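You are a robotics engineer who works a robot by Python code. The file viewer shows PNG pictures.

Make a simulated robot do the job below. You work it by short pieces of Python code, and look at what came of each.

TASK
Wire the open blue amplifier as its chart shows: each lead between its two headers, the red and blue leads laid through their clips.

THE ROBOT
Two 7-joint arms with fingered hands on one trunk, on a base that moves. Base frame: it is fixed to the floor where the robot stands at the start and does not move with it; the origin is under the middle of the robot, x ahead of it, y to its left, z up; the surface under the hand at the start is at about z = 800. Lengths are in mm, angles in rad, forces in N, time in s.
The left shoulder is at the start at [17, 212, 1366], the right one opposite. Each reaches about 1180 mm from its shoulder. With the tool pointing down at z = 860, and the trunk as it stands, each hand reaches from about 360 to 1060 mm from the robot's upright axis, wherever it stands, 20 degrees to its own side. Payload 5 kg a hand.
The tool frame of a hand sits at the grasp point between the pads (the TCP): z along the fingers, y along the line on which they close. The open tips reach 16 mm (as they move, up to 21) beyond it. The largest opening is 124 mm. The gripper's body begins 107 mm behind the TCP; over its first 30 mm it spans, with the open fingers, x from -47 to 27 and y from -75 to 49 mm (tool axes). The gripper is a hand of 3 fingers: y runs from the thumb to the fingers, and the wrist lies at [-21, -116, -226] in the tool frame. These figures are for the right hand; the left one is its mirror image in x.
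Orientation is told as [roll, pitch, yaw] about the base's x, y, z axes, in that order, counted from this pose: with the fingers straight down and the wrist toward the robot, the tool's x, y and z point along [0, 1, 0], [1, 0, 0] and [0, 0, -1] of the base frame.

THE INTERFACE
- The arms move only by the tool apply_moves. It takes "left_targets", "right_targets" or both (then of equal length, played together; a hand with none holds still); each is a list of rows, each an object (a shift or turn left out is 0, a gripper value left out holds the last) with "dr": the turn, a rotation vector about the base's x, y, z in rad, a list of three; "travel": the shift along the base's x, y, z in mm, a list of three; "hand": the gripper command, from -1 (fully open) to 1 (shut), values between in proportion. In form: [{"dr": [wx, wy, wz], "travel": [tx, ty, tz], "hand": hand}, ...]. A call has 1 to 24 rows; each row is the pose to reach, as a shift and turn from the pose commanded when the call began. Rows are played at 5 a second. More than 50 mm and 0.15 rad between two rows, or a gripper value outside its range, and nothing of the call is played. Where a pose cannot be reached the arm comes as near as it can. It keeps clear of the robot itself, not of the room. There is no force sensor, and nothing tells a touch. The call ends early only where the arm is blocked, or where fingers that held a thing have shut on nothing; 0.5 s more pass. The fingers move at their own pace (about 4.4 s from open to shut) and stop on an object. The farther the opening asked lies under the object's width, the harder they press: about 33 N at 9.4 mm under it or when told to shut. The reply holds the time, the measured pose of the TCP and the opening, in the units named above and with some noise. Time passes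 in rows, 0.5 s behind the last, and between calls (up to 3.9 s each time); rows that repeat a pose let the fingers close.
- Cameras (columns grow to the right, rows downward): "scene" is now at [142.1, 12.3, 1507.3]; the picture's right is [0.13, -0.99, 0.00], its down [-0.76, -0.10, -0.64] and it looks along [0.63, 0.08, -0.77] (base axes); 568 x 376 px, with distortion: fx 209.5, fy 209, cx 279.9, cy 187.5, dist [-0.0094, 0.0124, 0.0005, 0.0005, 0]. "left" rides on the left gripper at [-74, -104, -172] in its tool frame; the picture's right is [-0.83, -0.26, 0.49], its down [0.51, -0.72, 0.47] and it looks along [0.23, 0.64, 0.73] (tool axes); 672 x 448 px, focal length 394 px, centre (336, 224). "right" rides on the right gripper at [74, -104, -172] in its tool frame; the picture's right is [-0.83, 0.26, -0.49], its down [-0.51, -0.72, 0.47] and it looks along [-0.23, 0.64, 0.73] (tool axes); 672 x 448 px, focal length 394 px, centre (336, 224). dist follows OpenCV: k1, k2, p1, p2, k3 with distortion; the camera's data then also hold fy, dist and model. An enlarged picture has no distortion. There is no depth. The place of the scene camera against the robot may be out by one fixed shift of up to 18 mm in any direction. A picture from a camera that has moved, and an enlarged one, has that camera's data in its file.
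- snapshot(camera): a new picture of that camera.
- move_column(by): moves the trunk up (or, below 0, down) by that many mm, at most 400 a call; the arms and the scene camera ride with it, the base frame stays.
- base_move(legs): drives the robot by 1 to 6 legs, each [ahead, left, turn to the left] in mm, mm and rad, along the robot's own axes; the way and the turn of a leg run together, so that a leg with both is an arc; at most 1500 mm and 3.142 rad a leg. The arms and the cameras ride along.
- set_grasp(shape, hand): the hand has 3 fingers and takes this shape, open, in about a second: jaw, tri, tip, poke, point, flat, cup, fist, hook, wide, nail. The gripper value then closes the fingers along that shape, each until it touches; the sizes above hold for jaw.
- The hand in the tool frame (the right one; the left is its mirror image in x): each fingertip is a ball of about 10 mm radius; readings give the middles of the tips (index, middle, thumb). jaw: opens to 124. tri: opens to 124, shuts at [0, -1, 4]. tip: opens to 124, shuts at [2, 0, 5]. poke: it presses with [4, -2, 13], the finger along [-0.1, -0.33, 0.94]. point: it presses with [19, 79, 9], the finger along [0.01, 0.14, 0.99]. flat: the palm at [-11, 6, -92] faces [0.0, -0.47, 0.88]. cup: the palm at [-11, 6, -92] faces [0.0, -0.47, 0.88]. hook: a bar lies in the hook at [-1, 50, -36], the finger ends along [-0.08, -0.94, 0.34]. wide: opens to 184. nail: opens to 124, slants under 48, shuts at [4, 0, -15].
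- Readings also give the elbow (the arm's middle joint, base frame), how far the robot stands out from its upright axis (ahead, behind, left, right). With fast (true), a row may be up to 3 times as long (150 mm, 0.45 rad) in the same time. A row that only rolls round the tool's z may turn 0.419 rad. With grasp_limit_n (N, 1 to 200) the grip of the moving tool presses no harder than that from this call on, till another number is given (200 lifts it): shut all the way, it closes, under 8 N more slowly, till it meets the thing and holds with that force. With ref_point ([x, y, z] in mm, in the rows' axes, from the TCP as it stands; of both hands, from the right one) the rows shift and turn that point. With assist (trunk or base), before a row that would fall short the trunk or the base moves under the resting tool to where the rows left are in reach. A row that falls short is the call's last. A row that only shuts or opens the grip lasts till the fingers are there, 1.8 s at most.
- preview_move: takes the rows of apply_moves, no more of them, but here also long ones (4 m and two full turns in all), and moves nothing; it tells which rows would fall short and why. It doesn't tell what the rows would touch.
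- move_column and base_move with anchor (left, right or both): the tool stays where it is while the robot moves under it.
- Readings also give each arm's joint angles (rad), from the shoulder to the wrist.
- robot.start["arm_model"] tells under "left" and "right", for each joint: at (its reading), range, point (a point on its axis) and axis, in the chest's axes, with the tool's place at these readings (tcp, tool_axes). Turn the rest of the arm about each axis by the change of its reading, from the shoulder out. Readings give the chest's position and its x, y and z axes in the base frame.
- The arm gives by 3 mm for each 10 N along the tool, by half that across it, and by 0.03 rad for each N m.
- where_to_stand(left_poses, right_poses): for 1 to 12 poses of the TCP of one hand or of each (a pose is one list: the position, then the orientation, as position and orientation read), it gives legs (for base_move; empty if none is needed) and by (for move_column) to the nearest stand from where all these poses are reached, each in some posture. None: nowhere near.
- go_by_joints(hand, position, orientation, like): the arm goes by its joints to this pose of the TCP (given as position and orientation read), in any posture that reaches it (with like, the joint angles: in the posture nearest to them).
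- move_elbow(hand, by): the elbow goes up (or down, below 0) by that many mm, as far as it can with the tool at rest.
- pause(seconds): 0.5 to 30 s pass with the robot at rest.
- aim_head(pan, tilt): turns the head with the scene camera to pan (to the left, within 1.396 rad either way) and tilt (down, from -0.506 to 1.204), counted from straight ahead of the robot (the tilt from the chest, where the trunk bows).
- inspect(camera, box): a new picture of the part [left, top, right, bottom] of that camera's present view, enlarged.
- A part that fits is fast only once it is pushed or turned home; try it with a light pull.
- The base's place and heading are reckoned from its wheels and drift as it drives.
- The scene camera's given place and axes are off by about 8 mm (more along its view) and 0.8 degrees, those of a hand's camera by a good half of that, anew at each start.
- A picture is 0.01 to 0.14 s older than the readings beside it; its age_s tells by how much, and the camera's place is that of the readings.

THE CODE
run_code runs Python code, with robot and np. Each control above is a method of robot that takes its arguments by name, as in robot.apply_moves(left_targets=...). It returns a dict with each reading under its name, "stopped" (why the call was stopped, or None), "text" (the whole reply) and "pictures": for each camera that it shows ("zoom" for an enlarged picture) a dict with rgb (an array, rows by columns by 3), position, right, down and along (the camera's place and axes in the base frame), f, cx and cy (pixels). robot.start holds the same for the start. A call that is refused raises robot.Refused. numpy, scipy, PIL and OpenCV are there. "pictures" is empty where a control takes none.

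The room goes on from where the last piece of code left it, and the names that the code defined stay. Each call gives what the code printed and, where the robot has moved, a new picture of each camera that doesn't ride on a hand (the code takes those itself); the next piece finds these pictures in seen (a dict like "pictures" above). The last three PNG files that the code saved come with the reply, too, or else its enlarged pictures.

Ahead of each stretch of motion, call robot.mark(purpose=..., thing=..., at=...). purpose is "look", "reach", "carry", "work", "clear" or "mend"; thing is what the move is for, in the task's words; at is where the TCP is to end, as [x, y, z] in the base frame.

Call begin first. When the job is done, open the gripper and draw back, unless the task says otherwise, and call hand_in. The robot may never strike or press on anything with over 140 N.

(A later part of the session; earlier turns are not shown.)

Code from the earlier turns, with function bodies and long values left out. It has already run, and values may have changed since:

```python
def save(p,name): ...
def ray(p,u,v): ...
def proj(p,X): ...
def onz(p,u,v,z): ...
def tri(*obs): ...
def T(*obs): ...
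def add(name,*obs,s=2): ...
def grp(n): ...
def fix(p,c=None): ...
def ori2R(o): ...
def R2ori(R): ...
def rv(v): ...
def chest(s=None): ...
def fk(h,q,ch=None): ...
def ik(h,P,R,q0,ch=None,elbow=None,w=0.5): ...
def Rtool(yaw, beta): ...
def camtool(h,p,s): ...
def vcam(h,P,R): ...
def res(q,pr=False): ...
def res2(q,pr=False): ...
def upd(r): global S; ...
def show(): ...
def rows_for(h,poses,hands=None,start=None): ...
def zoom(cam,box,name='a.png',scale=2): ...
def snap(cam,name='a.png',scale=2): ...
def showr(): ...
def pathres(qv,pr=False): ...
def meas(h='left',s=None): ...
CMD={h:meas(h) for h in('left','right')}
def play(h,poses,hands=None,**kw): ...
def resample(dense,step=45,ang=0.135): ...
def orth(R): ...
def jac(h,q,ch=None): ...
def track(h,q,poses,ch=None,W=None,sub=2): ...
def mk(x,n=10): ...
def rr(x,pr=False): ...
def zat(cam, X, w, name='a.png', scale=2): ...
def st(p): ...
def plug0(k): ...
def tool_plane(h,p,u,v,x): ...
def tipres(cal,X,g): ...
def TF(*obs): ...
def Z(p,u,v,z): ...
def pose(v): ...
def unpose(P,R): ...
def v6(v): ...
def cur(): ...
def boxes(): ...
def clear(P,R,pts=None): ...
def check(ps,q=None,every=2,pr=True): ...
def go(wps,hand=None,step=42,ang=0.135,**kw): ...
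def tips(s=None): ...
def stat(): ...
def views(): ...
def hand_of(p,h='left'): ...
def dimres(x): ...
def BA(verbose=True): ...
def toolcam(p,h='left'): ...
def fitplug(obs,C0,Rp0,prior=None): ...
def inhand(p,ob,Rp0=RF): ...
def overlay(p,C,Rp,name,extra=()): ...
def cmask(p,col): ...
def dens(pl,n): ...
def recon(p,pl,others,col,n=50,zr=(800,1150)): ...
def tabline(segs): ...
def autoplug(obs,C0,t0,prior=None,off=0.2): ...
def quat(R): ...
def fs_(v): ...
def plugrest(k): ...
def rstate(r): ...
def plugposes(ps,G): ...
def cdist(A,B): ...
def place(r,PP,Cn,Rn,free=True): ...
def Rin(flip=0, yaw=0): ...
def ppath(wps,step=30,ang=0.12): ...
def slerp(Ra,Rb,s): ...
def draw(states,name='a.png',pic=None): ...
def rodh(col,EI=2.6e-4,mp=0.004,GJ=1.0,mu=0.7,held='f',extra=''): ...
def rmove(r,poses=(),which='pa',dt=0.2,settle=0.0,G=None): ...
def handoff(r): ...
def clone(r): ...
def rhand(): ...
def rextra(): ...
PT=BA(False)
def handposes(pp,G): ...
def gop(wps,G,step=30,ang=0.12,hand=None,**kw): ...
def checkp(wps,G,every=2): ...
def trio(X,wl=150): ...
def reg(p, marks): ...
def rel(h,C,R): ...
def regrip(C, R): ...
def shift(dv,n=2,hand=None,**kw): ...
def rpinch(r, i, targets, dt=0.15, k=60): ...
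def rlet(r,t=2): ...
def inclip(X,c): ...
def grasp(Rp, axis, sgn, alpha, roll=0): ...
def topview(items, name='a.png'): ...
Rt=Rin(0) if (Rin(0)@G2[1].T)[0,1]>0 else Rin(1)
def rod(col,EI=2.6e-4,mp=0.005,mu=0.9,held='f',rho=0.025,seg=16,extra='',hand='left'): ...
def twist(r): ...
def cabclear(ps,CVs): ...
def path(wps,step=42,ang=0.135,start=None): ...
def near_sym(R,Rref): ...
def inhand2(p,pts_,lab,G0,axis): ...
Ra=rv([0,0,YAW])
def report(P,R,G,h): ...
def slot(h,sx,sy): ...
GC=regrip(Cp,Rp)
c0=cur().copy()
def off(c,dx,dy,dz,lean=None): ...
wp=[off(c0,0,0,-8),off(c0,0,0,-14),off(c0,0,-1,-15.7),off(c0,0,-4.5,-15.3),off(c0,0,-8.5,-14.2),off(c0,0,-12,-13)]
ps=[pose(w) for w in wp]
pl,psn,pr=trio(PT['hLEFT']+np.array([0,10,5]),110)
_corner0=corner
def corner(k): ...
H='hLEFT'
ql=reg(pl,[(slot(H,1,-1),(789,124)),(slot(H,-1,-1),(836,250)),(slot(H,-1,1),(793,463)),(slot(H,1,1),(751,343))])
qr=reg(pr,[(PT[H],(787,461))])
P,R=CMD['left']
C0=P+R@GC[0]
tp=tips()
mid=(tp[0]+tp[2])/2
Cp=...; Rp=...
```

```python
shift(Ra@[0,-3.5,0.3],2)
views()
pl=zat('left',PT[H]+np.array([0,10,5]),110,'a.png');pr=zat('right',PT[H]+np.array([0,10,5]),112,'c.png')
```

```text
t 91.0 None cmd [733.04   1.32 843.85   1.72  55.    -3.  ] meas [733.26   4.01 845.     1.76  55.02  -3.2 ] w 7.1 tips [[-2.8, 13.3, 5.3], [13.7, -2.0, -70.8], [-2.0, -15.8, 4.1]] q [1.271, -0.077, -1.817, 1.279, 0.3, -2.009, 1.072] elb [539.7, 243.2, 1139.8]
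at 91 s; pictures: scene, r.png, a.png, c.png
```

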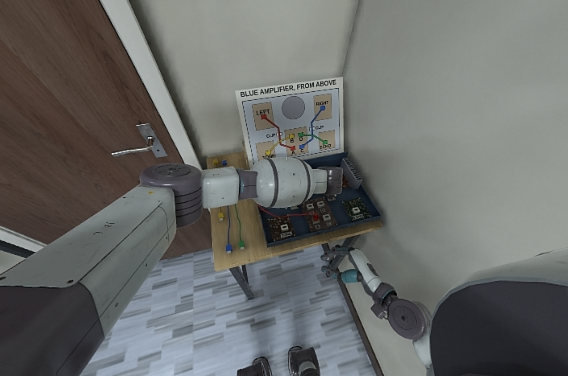

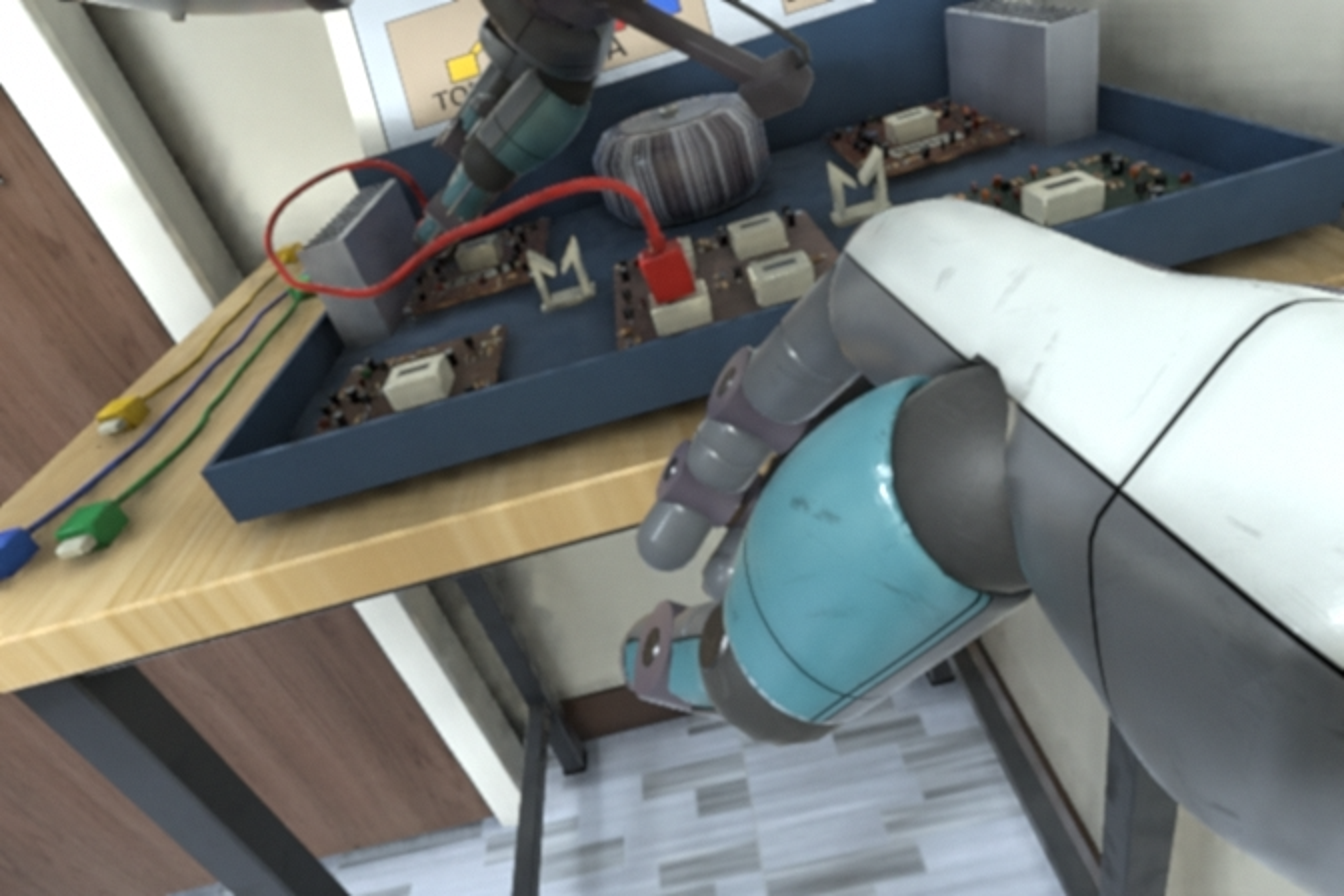

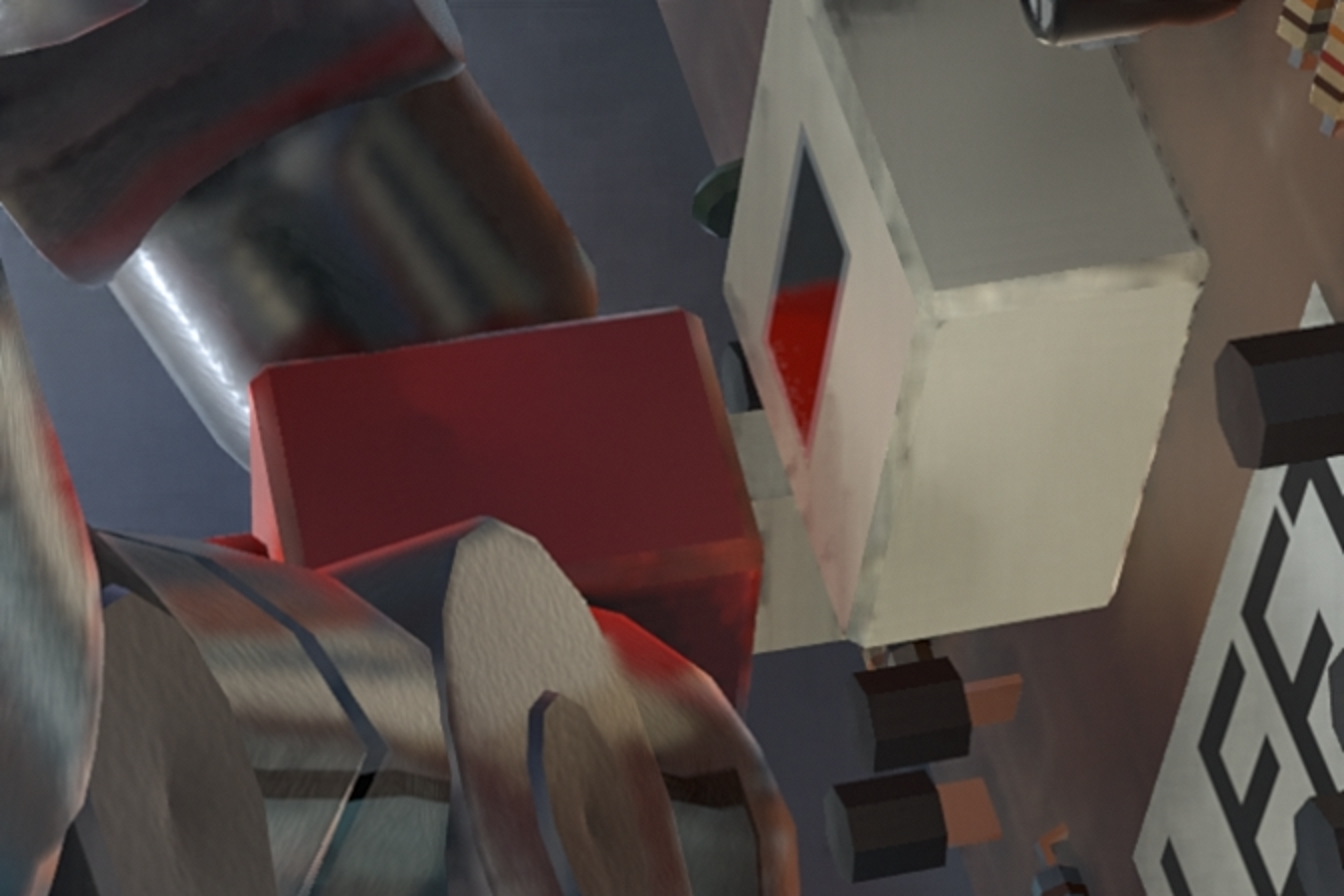

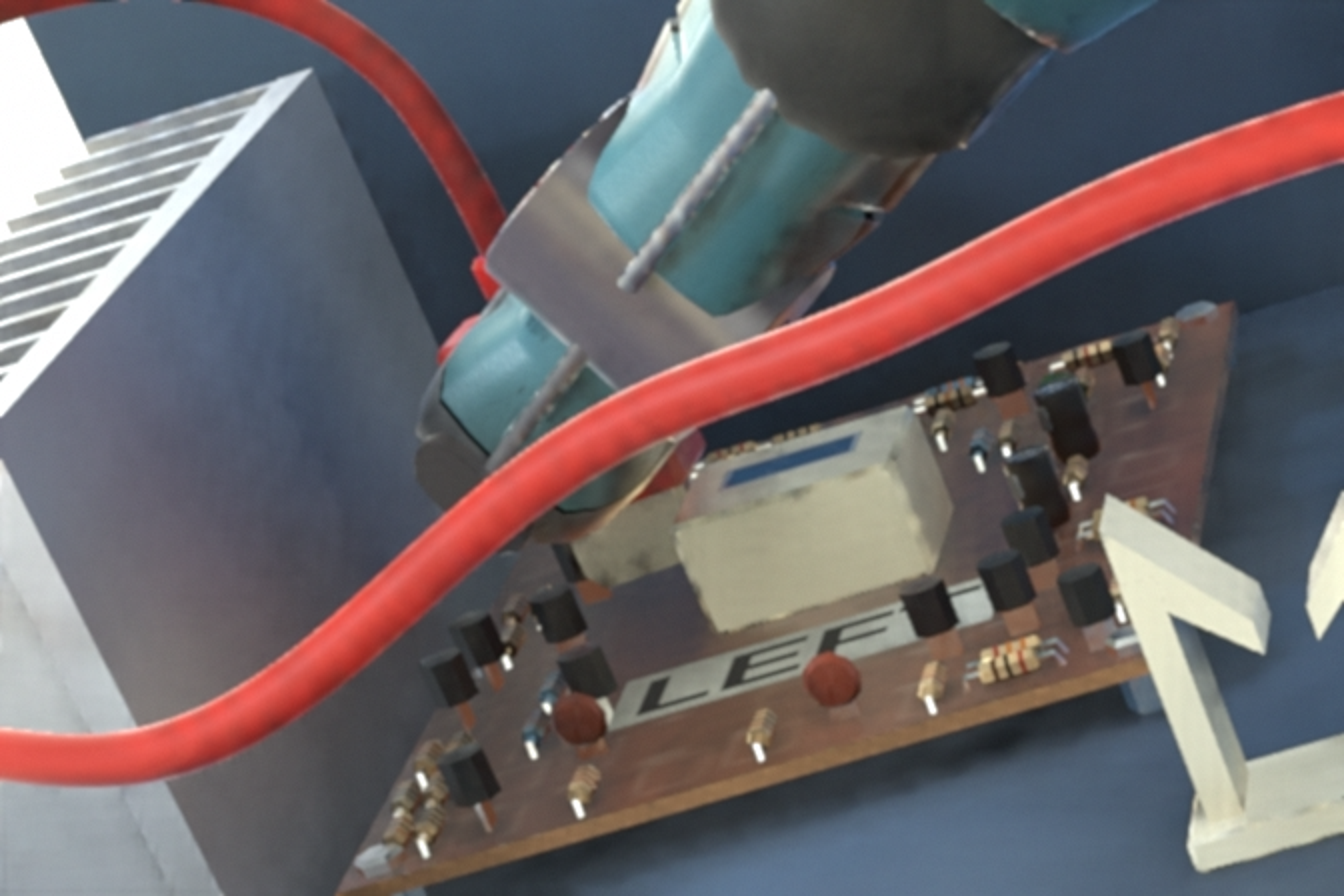

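```python
c0=cur().copy()
wp=[off(c0,0,3.5,1.5),off(c0,0,4,8),off(c0,-0.5,0,12.5),off(c0,-1,-9,12.5),off(c0,-1.5,-16,11)]
ps=[pose(w) for w in wp]
robot.mark(purpose='carry',thing='red lead plug to header LEFT',at=list(ps[-1][0]))
r=play('left',ps,[None]*len(ps));stat()
views()
def duo(X,wl=110,wr=112): return zat('left',X,wl,'a.png'),zat('right',X,wr,'c.png')
pl,pr=duo(PT[H]+np.array([0,0,8]))
```

```text
t 92.5 None cmd [732.02 -14.72 854.85   1.72  55.    -3.  ] meas [731.44 -14.   856.99   1.55  54.74  -2.88] w 8.1 tips [[-2.8, 13.3, 5.3], [13.2, -1.9, -71.4], [-4.6, -16.4, 4.1]] q [1.304, -0.115, -1.843, 1.26, 0.361, -2.009, 1.094] elb [544.9, 226.6, 1157.2]
at 92 s; pictures: scene, r.png, a.png, c.png
```

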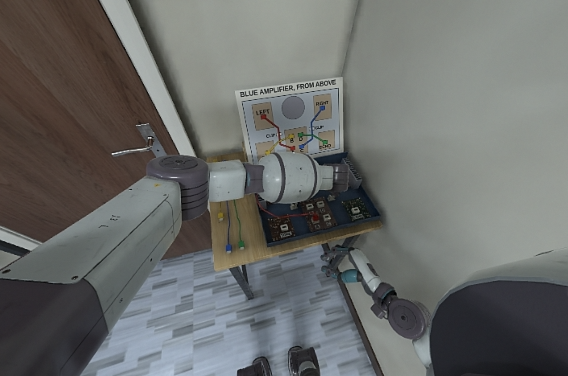

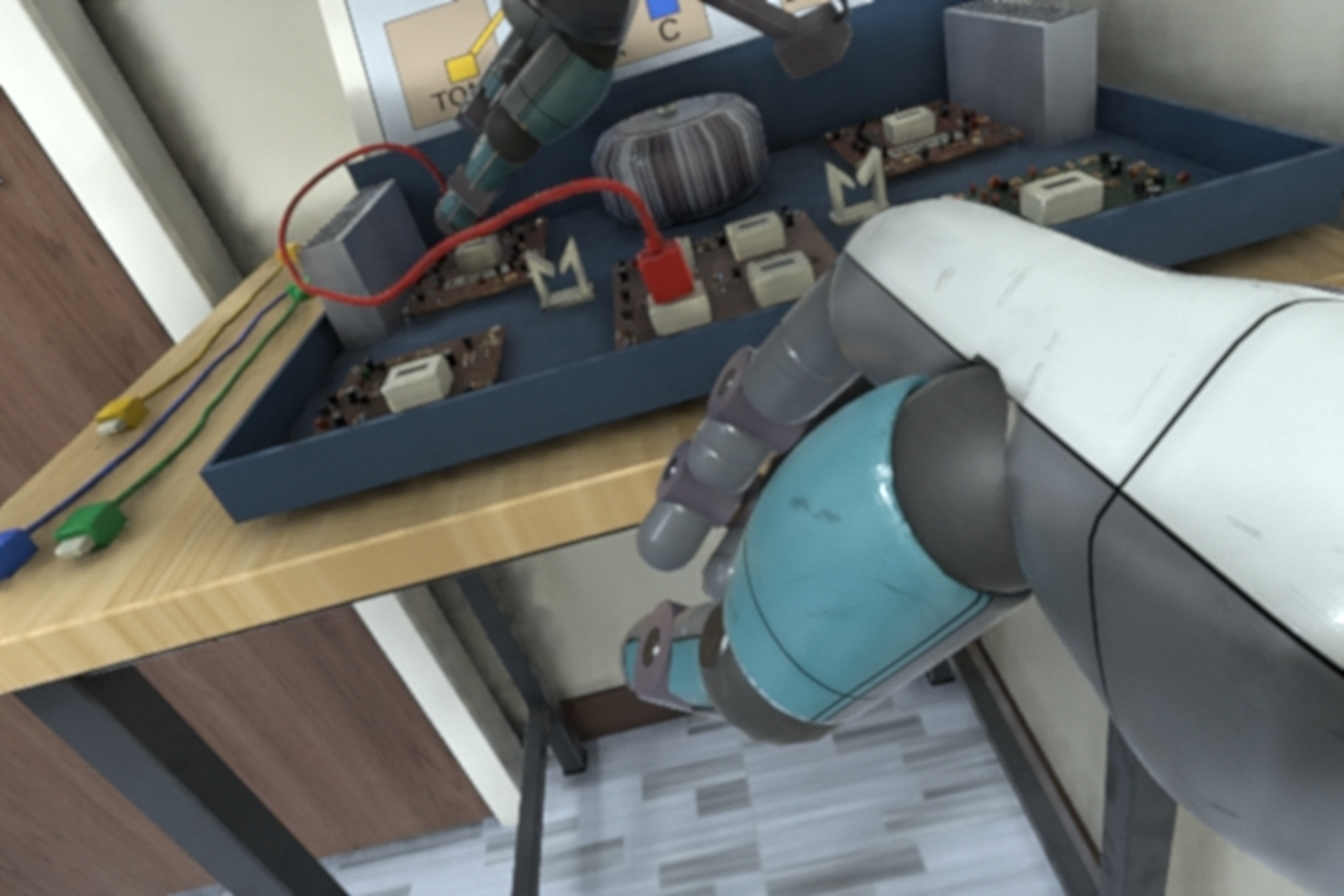

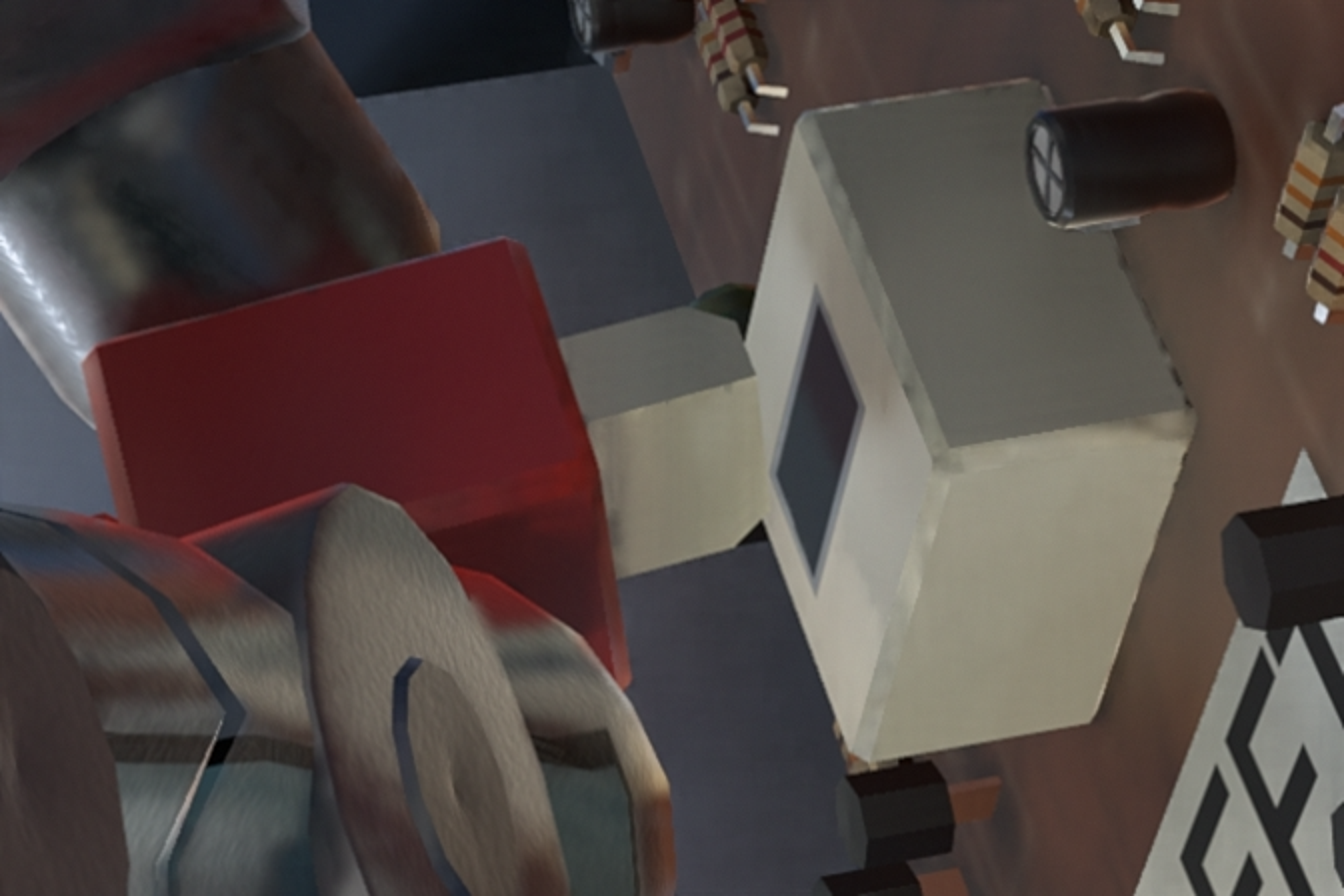

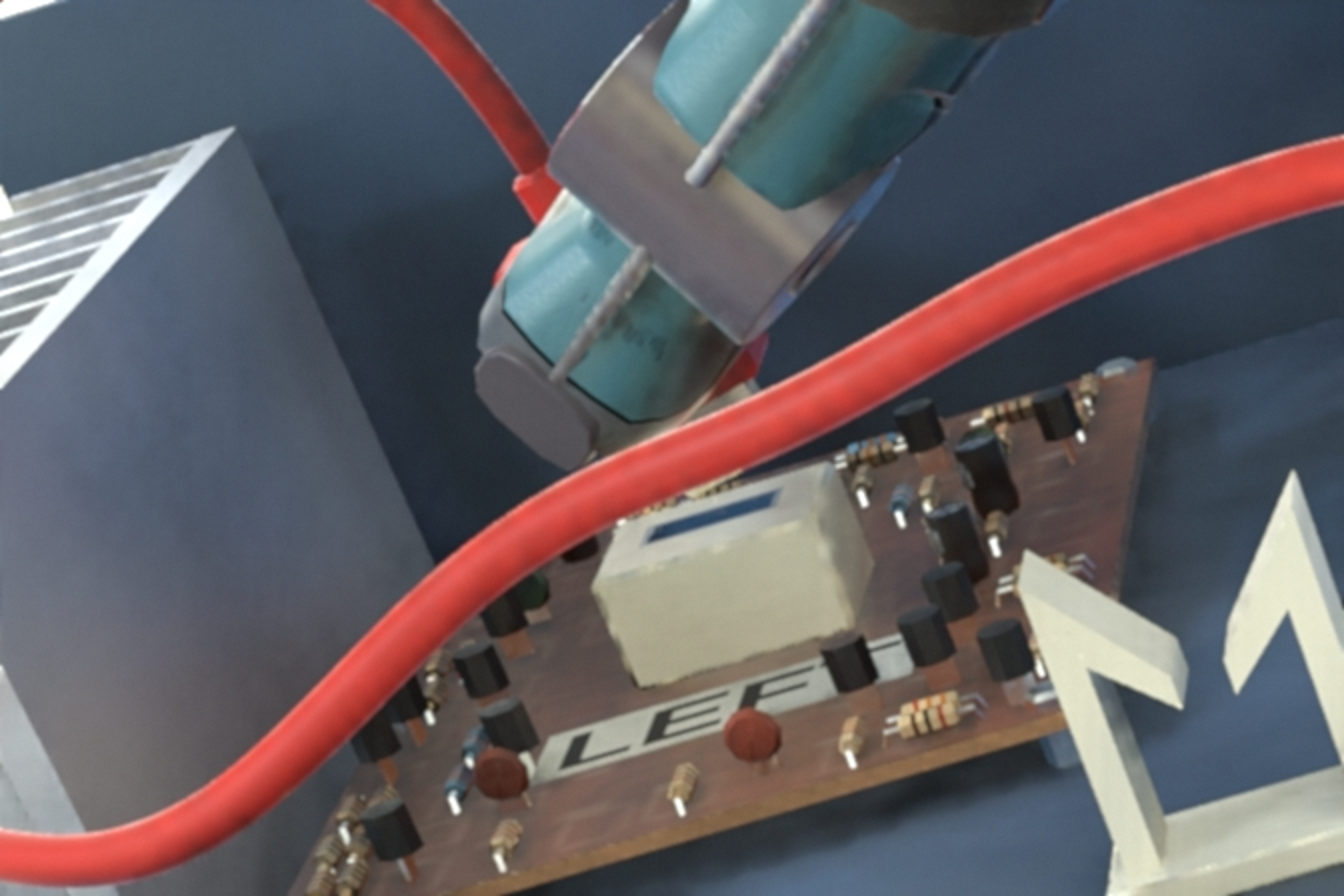

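```python
ql=reg(pl,[(slot(H,1,-1),(817,287)),(slot(H,-1,-1),(864,408)),(slot(H,-1,1),(817,596)),(slot(H,1,1),(771,474))])
qr=reg(pr,[(PT[H],(713,517))])
tp=tips();mid=(tp[0]+tp[2])/2
Cp,Rp=fitplug([(ql,{'+-+':(516,240),'+--':(590,468),'--+':(90,352),'s-+':(692,305),'t-+':(735,322),'t--':(757,378),'t+-':(763,519),'s+-':(738,548),'s--':(722,385)}),(qr,{'+--':(760,376),'boot':(531,172)})],PT[H]+[0,0,22],Rt,lambda C,R:[((mid-C)@R)[2]/1.5])
rel(H,Cp,Rp);print('tips in plug',(tp[[0,2]]-Cp)@Rp)
overlay(ql,Cp,Rp,'a.png');overlay(qr,Cp,Rp,'b.png')
```

```text
left reg [-0.24 -1.1   0.82  1.05 -0.28  0.04] res [ 0.24  1.1   0.08 -0.27 -0.77 -1.85  0.42  0.86]
right reg [-0.26  0.3   0.01 -0.52 -0.43 -0.24] res [-0.08  0.1 ]
fit rms mm 0.21 max 0.52
tongue tip from slot [-0.9  -3.98  3.84] centre [-0.88 -0.25 21.45] turn xyz [-11.92   0.6    5.01]
tips in plug [[ -4.26  -2.54  12.96]
 [ -2.47  -0.29 -16.68]]
at 92 s; pictures: a.png, b.png
```

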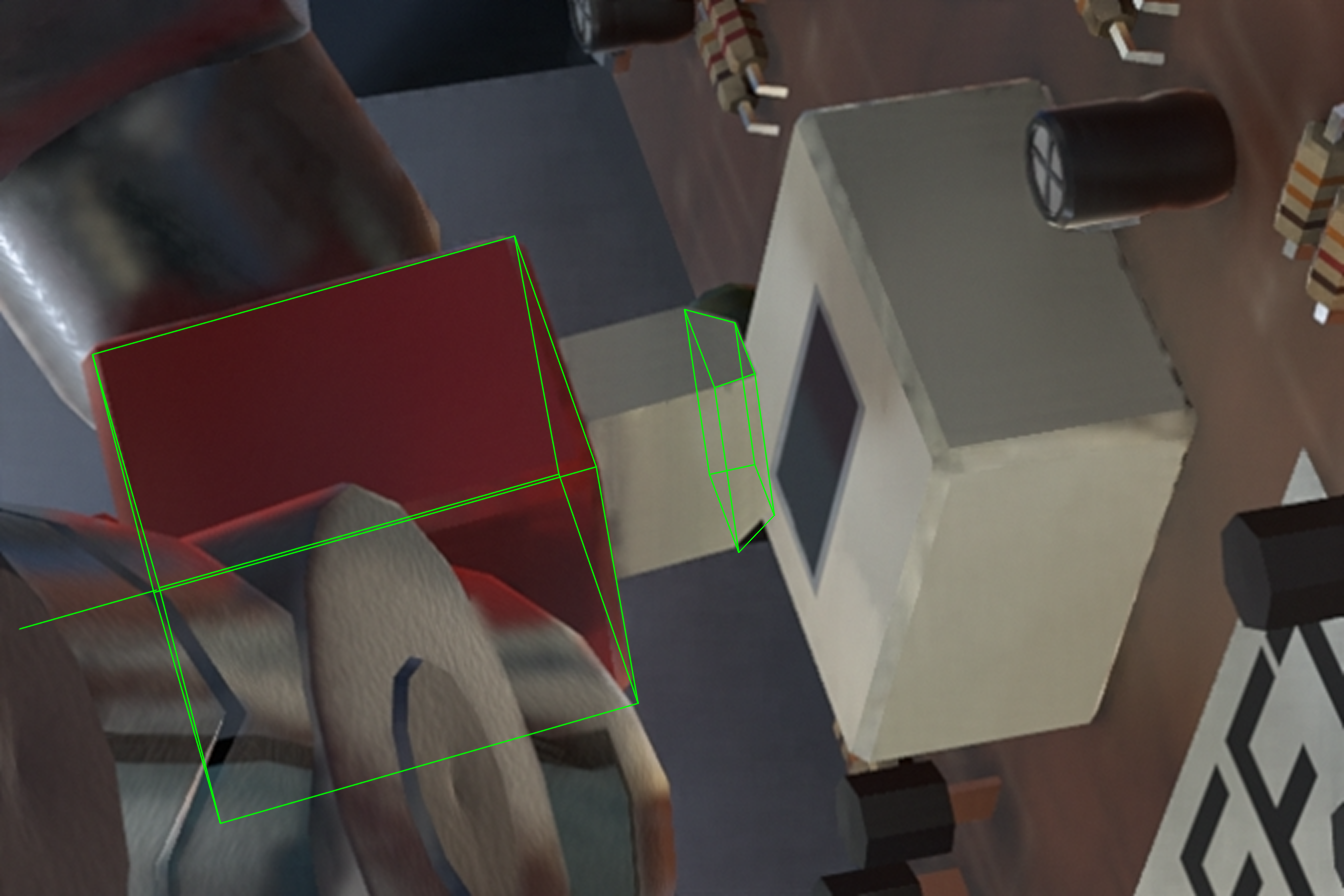

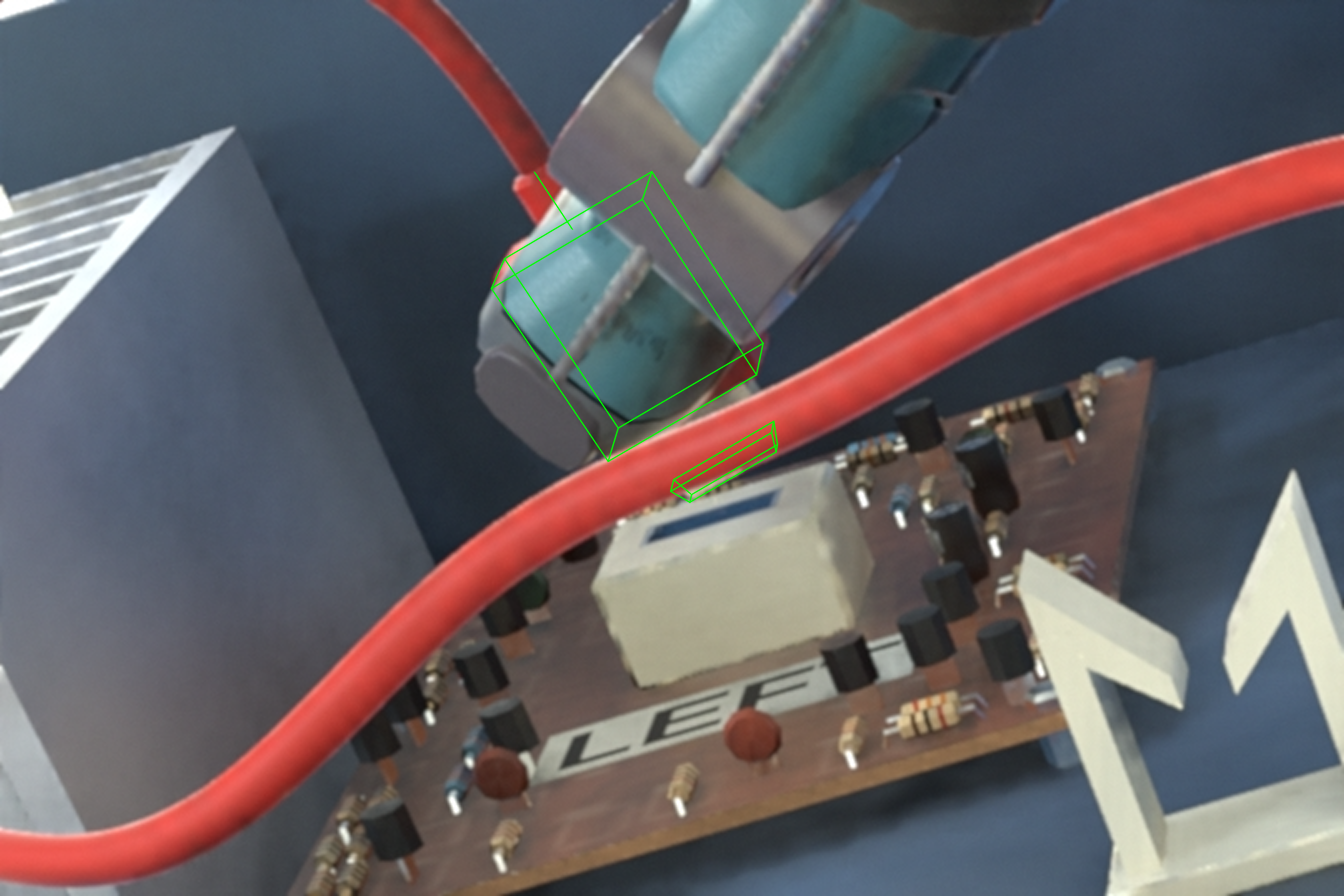

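```python
Cp,Rp=fitplug([(ql,{'+-+':(516,240),'+--':(590,468),'--+':(90,352),'++-':(629,690),'s-+':(692,305),'t-+':(735,322),'t--':(757,378),'t+-':(763,519),'s+-':(738,548),'s--':(722,385)}),(qr,{'+--':(760,376),'boot':(531,172)})],PT[H]+[0,0,22],Rt,lambda C,R:[((mid-C)@R)[2]/1.5])
rel(H,Cp,Rp);print('tips in plug',(tp[[0,2]]-Cp)@Rp)
pl2=zat('left',PT[H]+np.array([0,0,8]),110,'c.png')
```

```text
fit rms mm 0.24 max 0.47
tongue tip from slot [-0.8  -3.99  3.85] centre [-0.71 -0.26 21.46] turn xyz [-11.93   0.71   4.03]
tips in plug [[ -4.3   -2.3   12.82]
 [ -2.4   -0.55 -16.84]]
at 92 s; pictures: c.png
```

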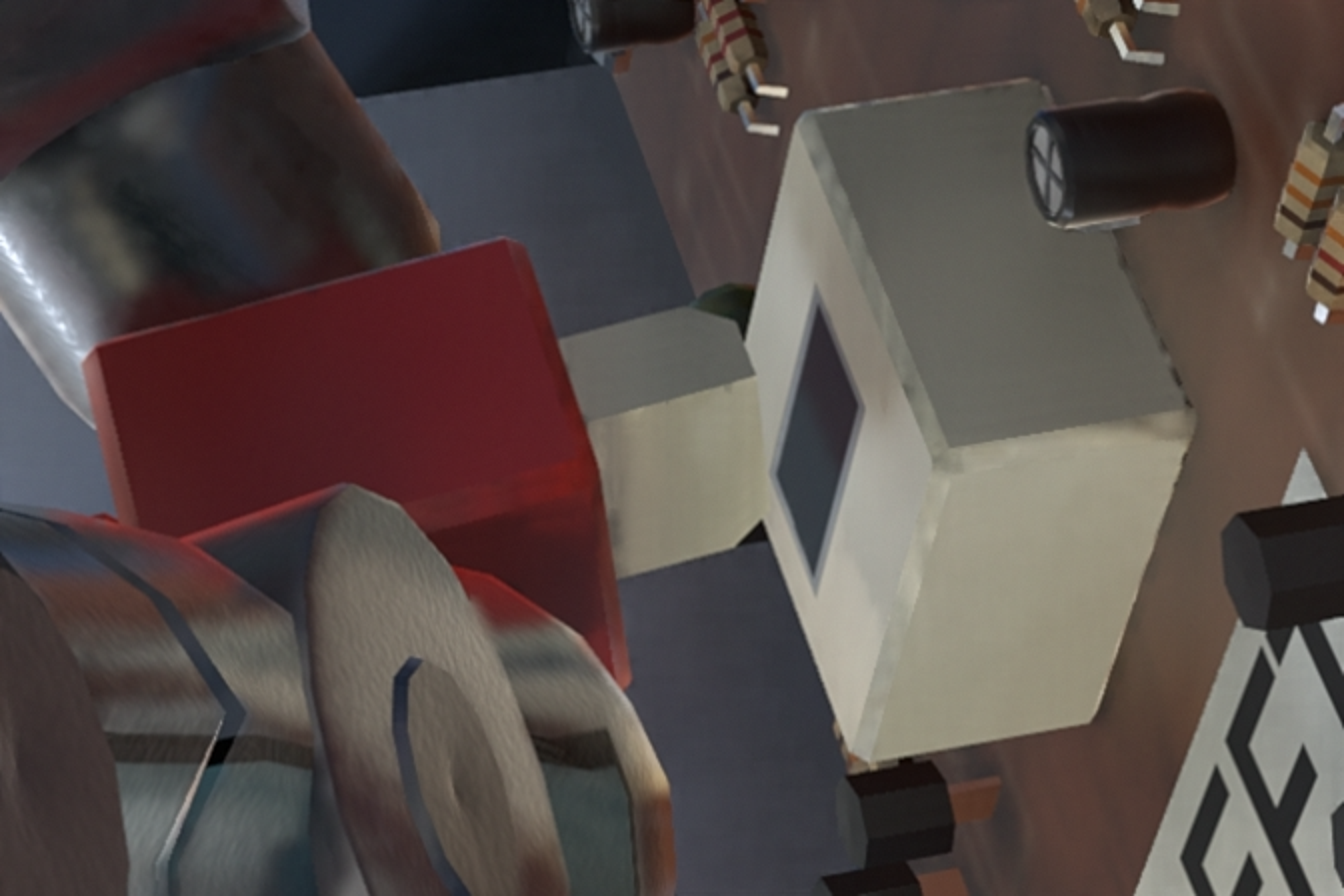

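```python
shift(Ra@[0.8,4.2,-2.0],1)
pl,pr=duo(PT[H]+np.array([0,0,8]))
```

```text
t 93.1 None cmd [732.69 -10.5  852.85   1.72  55.    -3.  ] meas [731.76 -10.89 854.2    1.56  54.91  -3.09] w 8.6 tips [[-2.8, 13.3, 5.3], [13.2, -1.9, -71.4], [-3.3, -16.2, 4.1]] q [1.302, -0.11, -1.845, 1.264, 0.358, -2.005, 1.096] elb [544.5, 226.2, 1153.6]
at 93 s; pictures: scene, a.png, c.png
```

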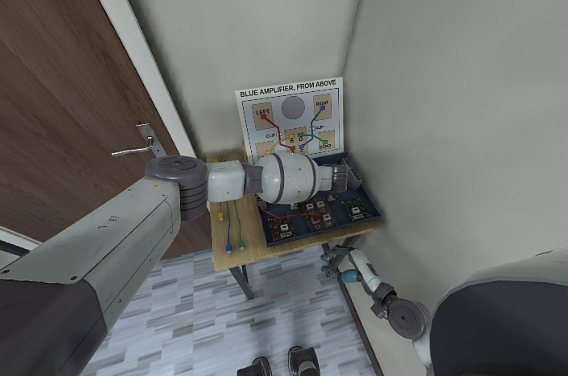

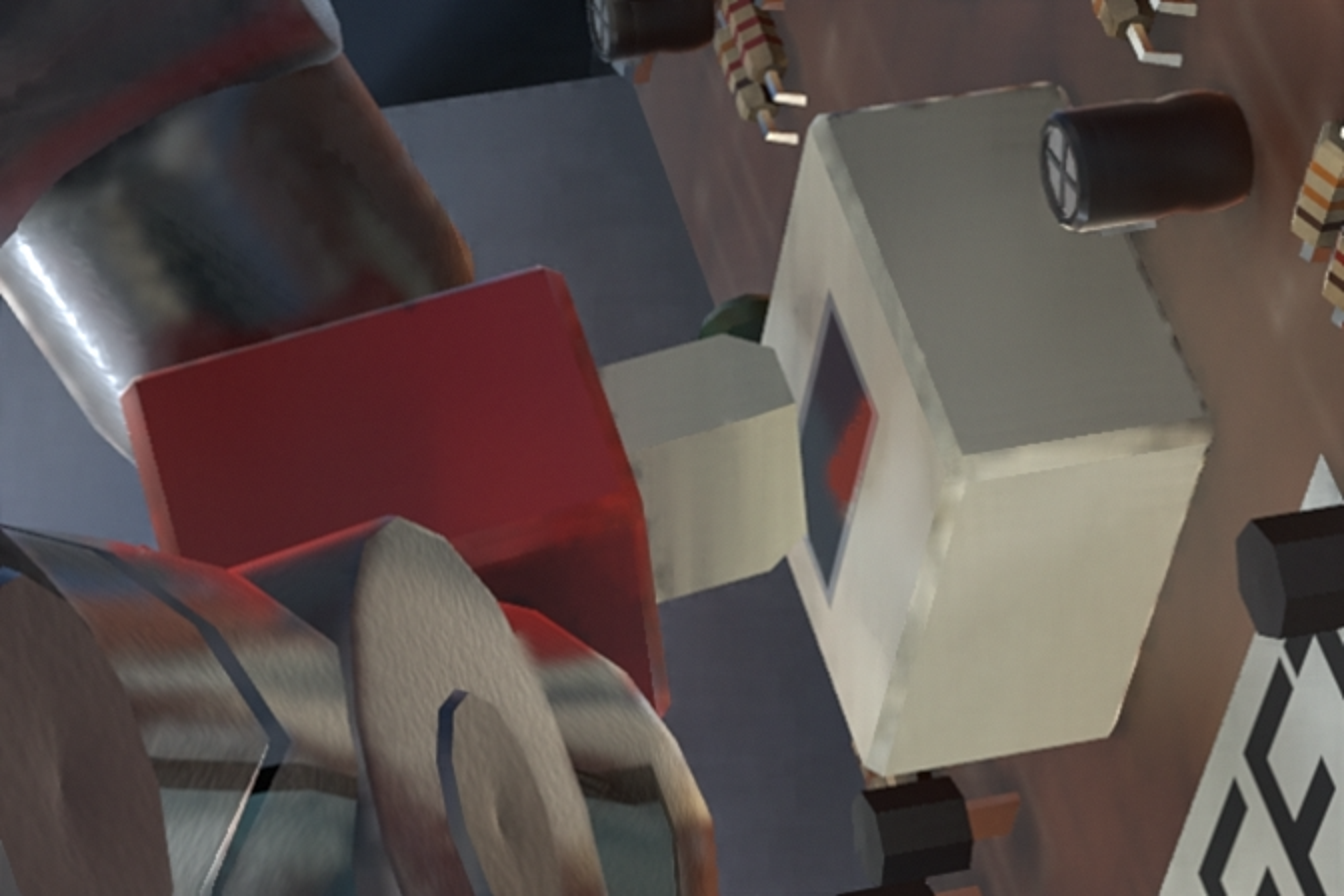

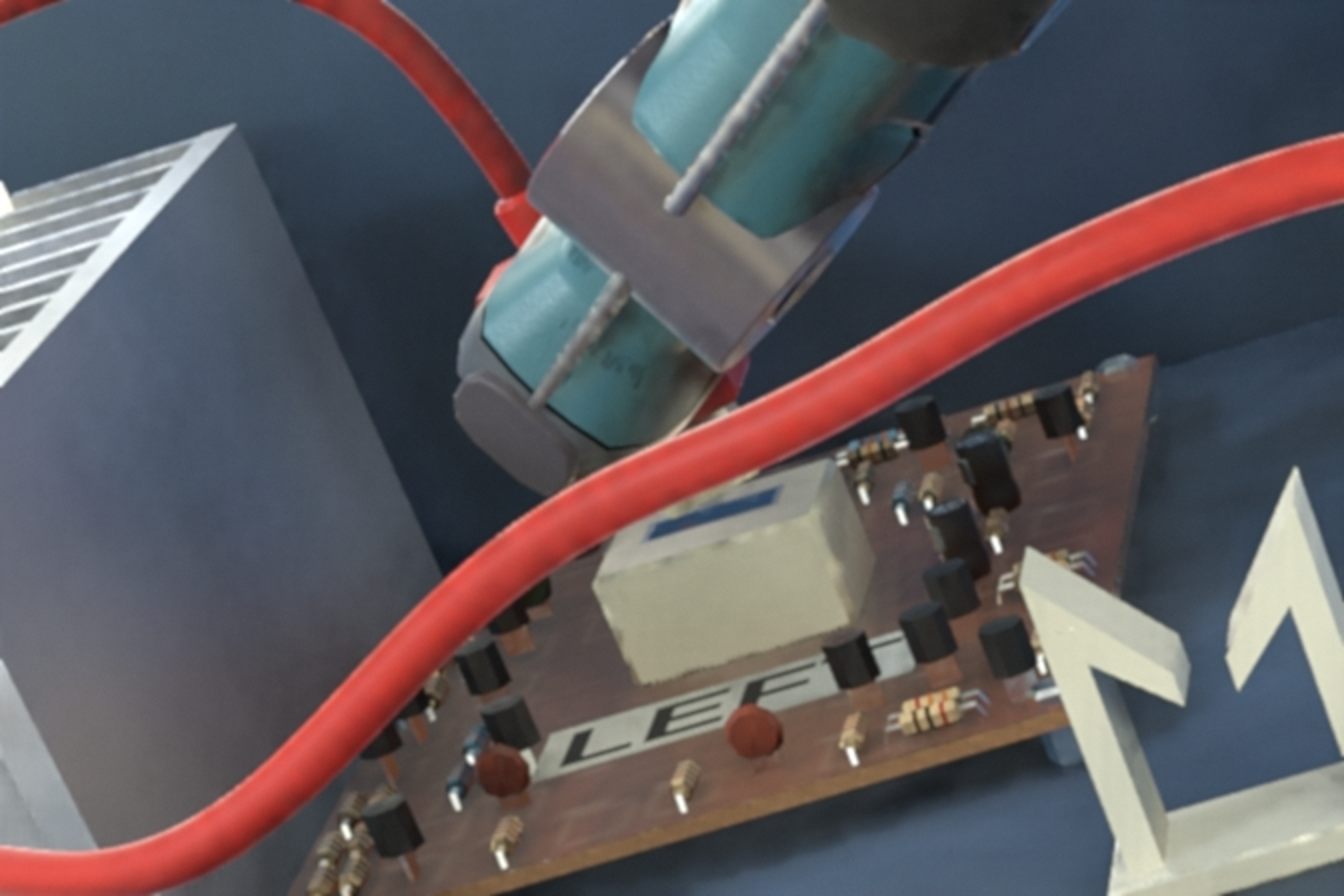

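```python
ql=reg(pl,[(slot(H,1,-1),(829,291)),(slot(H,-1,-1),(878,414)),(slot(H,-1,1),(829,603))])
qr=reg(pr,[(PT[H],(714,513))])
tp=tips();mid=(tp[0]+tp[2])/2
Cp,Rp=fitplug([(ql,{'+-+':(550,268),'+--':(630,497),'--+':(128,386),'++-':(668,714),'s-+':(724,333),'t-+':(772,347),'t--':(794,403),'t+-':(805,536),'s+-':(770,570),'s--':(757,412)}),(qr,{'+--':(740,398),'boot':(513,197),'t+-':(678,513)})],PT[H]+[0,0,22],Rt,lambda C,R:[((mid-C)@R)[2]/1.5])
rel(H,Cp,Rp);print('tips in plug',(tp[[0,2]]-Cp)@Rp)
```

```text
left reg [-0.6  -1.73  0.55  1.32 -0.47  0.02] res [ 0.59  0.7  -0.48 -0.71 -0.19 -0.22]
right reg [-0.26  0.31  0.02 -0.54 -0.43 -0.24] res [-0.08  0.1 ]
fit rms mm 0.25 max 0.65
tongue tip from slot [-0.18 -1.59  2.11] centre [-0.38  2.37 19.67] turn xyz [-12.72  -0.45   1.64]
tips in plug [[ -3.22  -1.17  13.06]
 [ -2.94  -0.1  -16.45]]
at 93 s; pictures: none, as the robot has not moved
```

```python
c0=cur().copy()
wp=[off(c0,0.1,1.5,-0.5),off(c0,0.1,1.6,-3),off(c0,0.1,0.5,-6)]
ps=[pose(w) for w in wp]
robot.mark(purpose='work',thing='red lead plug into header LEFT',at=list(ps[-1][0]))
r=play('left',ps,[None]*len(ps));stat()
pl,pr=duo(PT[H]+np.array([0,0,8]))
```

```text
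t 94.1 None cmd [732.78  -9.99 846.85   1.72  55.    -3.  ] meas [732.15 -10.49 849.     1.67  54.91  -3.09] w 8.5 tips [[-2.8, 13.3, 5.3], [13.0, -2.5, -70.9], [-2.9, -14.7, 3.8]] q [1.271, -0.101, -1.81, 1.258, 0.302, -2.011, 1.066] elb [536.7, 228.4, 1139.0]
at 94 s; pictures: scene, a.png, c.png
```

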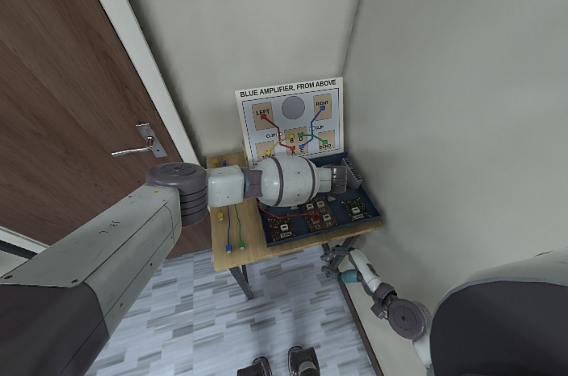

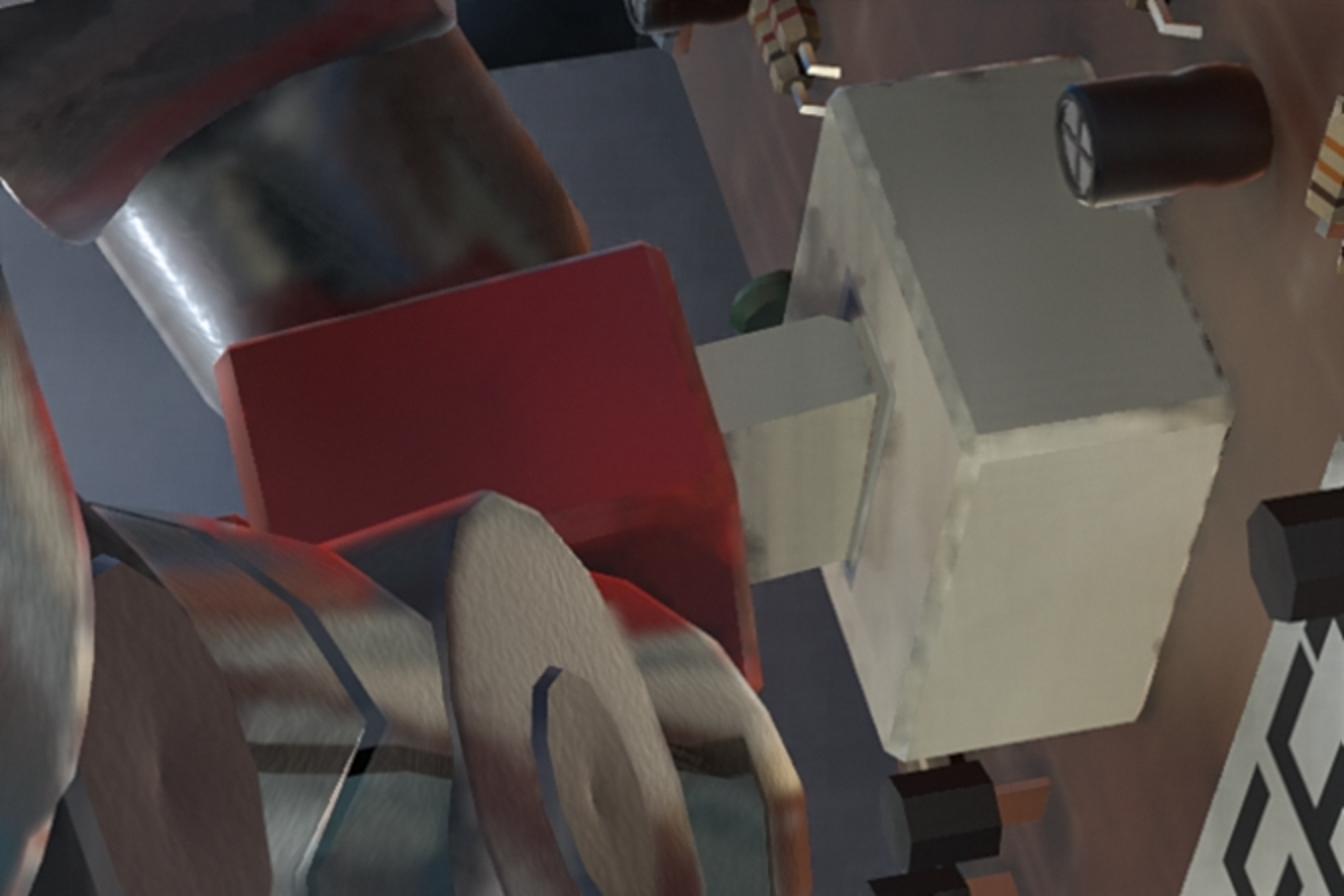

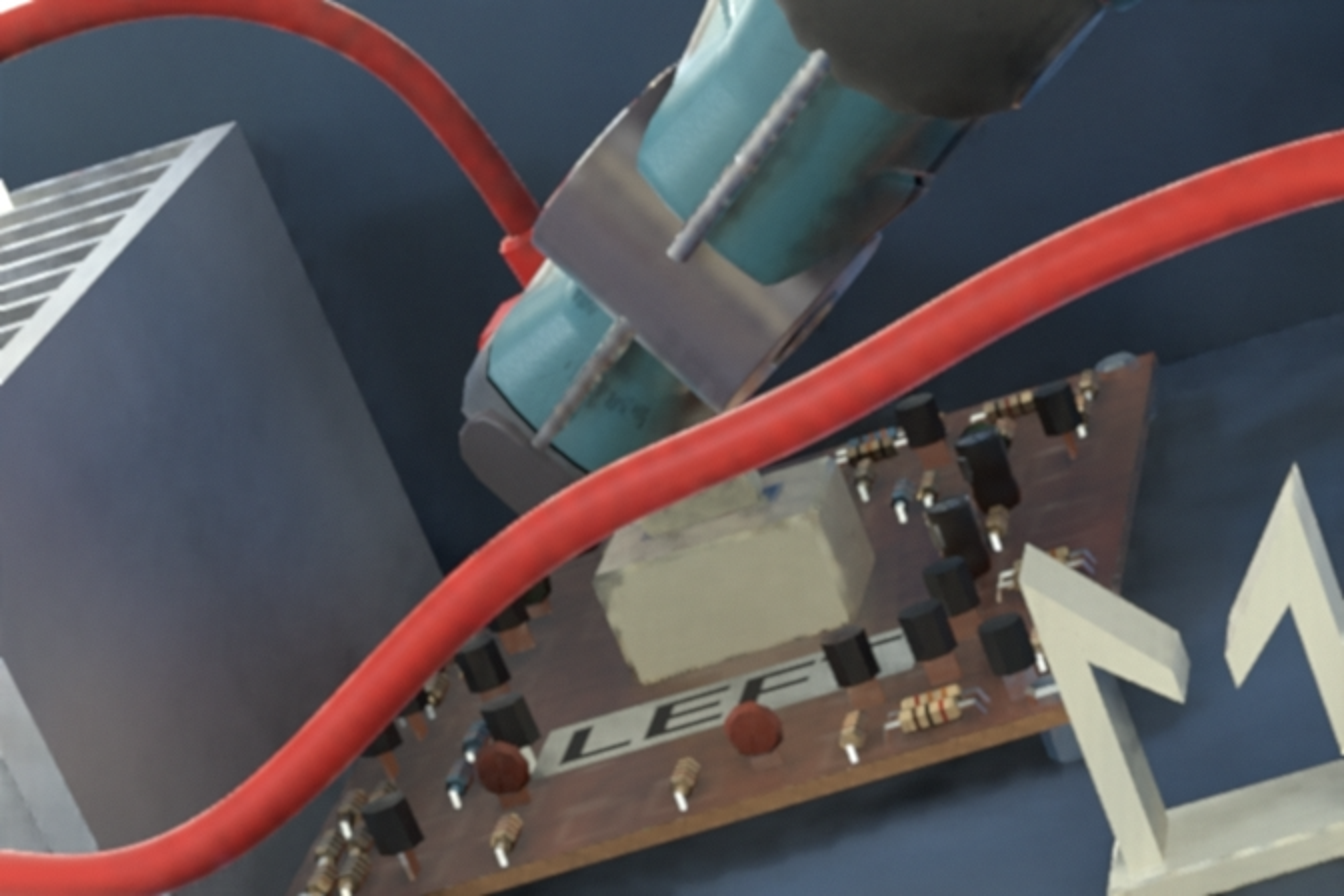

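```python
c0=cur().copy()
wp=[off(c0,0,-1.8,-1.3),off(c0,0,-3.8,-2.6),off(c0,0,-5.5,-4)]
ps=[pose(w) for w in wp]
r=play('left',ps,[None]*len(ps));stat()
pl,pr=duo(PT[H]+np.array([0,0,8]))
```

```text
t 95.4 None cmd [732.94 -15.49 842.85   1.72  55.    -3.  ] meas [732.45 -15.49 844.6    1.65  54.91  -2.99] w 8.4 tips [[-2.8, 13.3, 5.3], [13.0, -2.2, -72.3], [-3.9, -16.9, 4.2]] q [1.239, -0.11, -1.775, 1.236, 0.25, -2.012, 1.035] elb [531.4, 224.2, 1128.9]
at 96 s; pictures: scene, a.png, c.png
```

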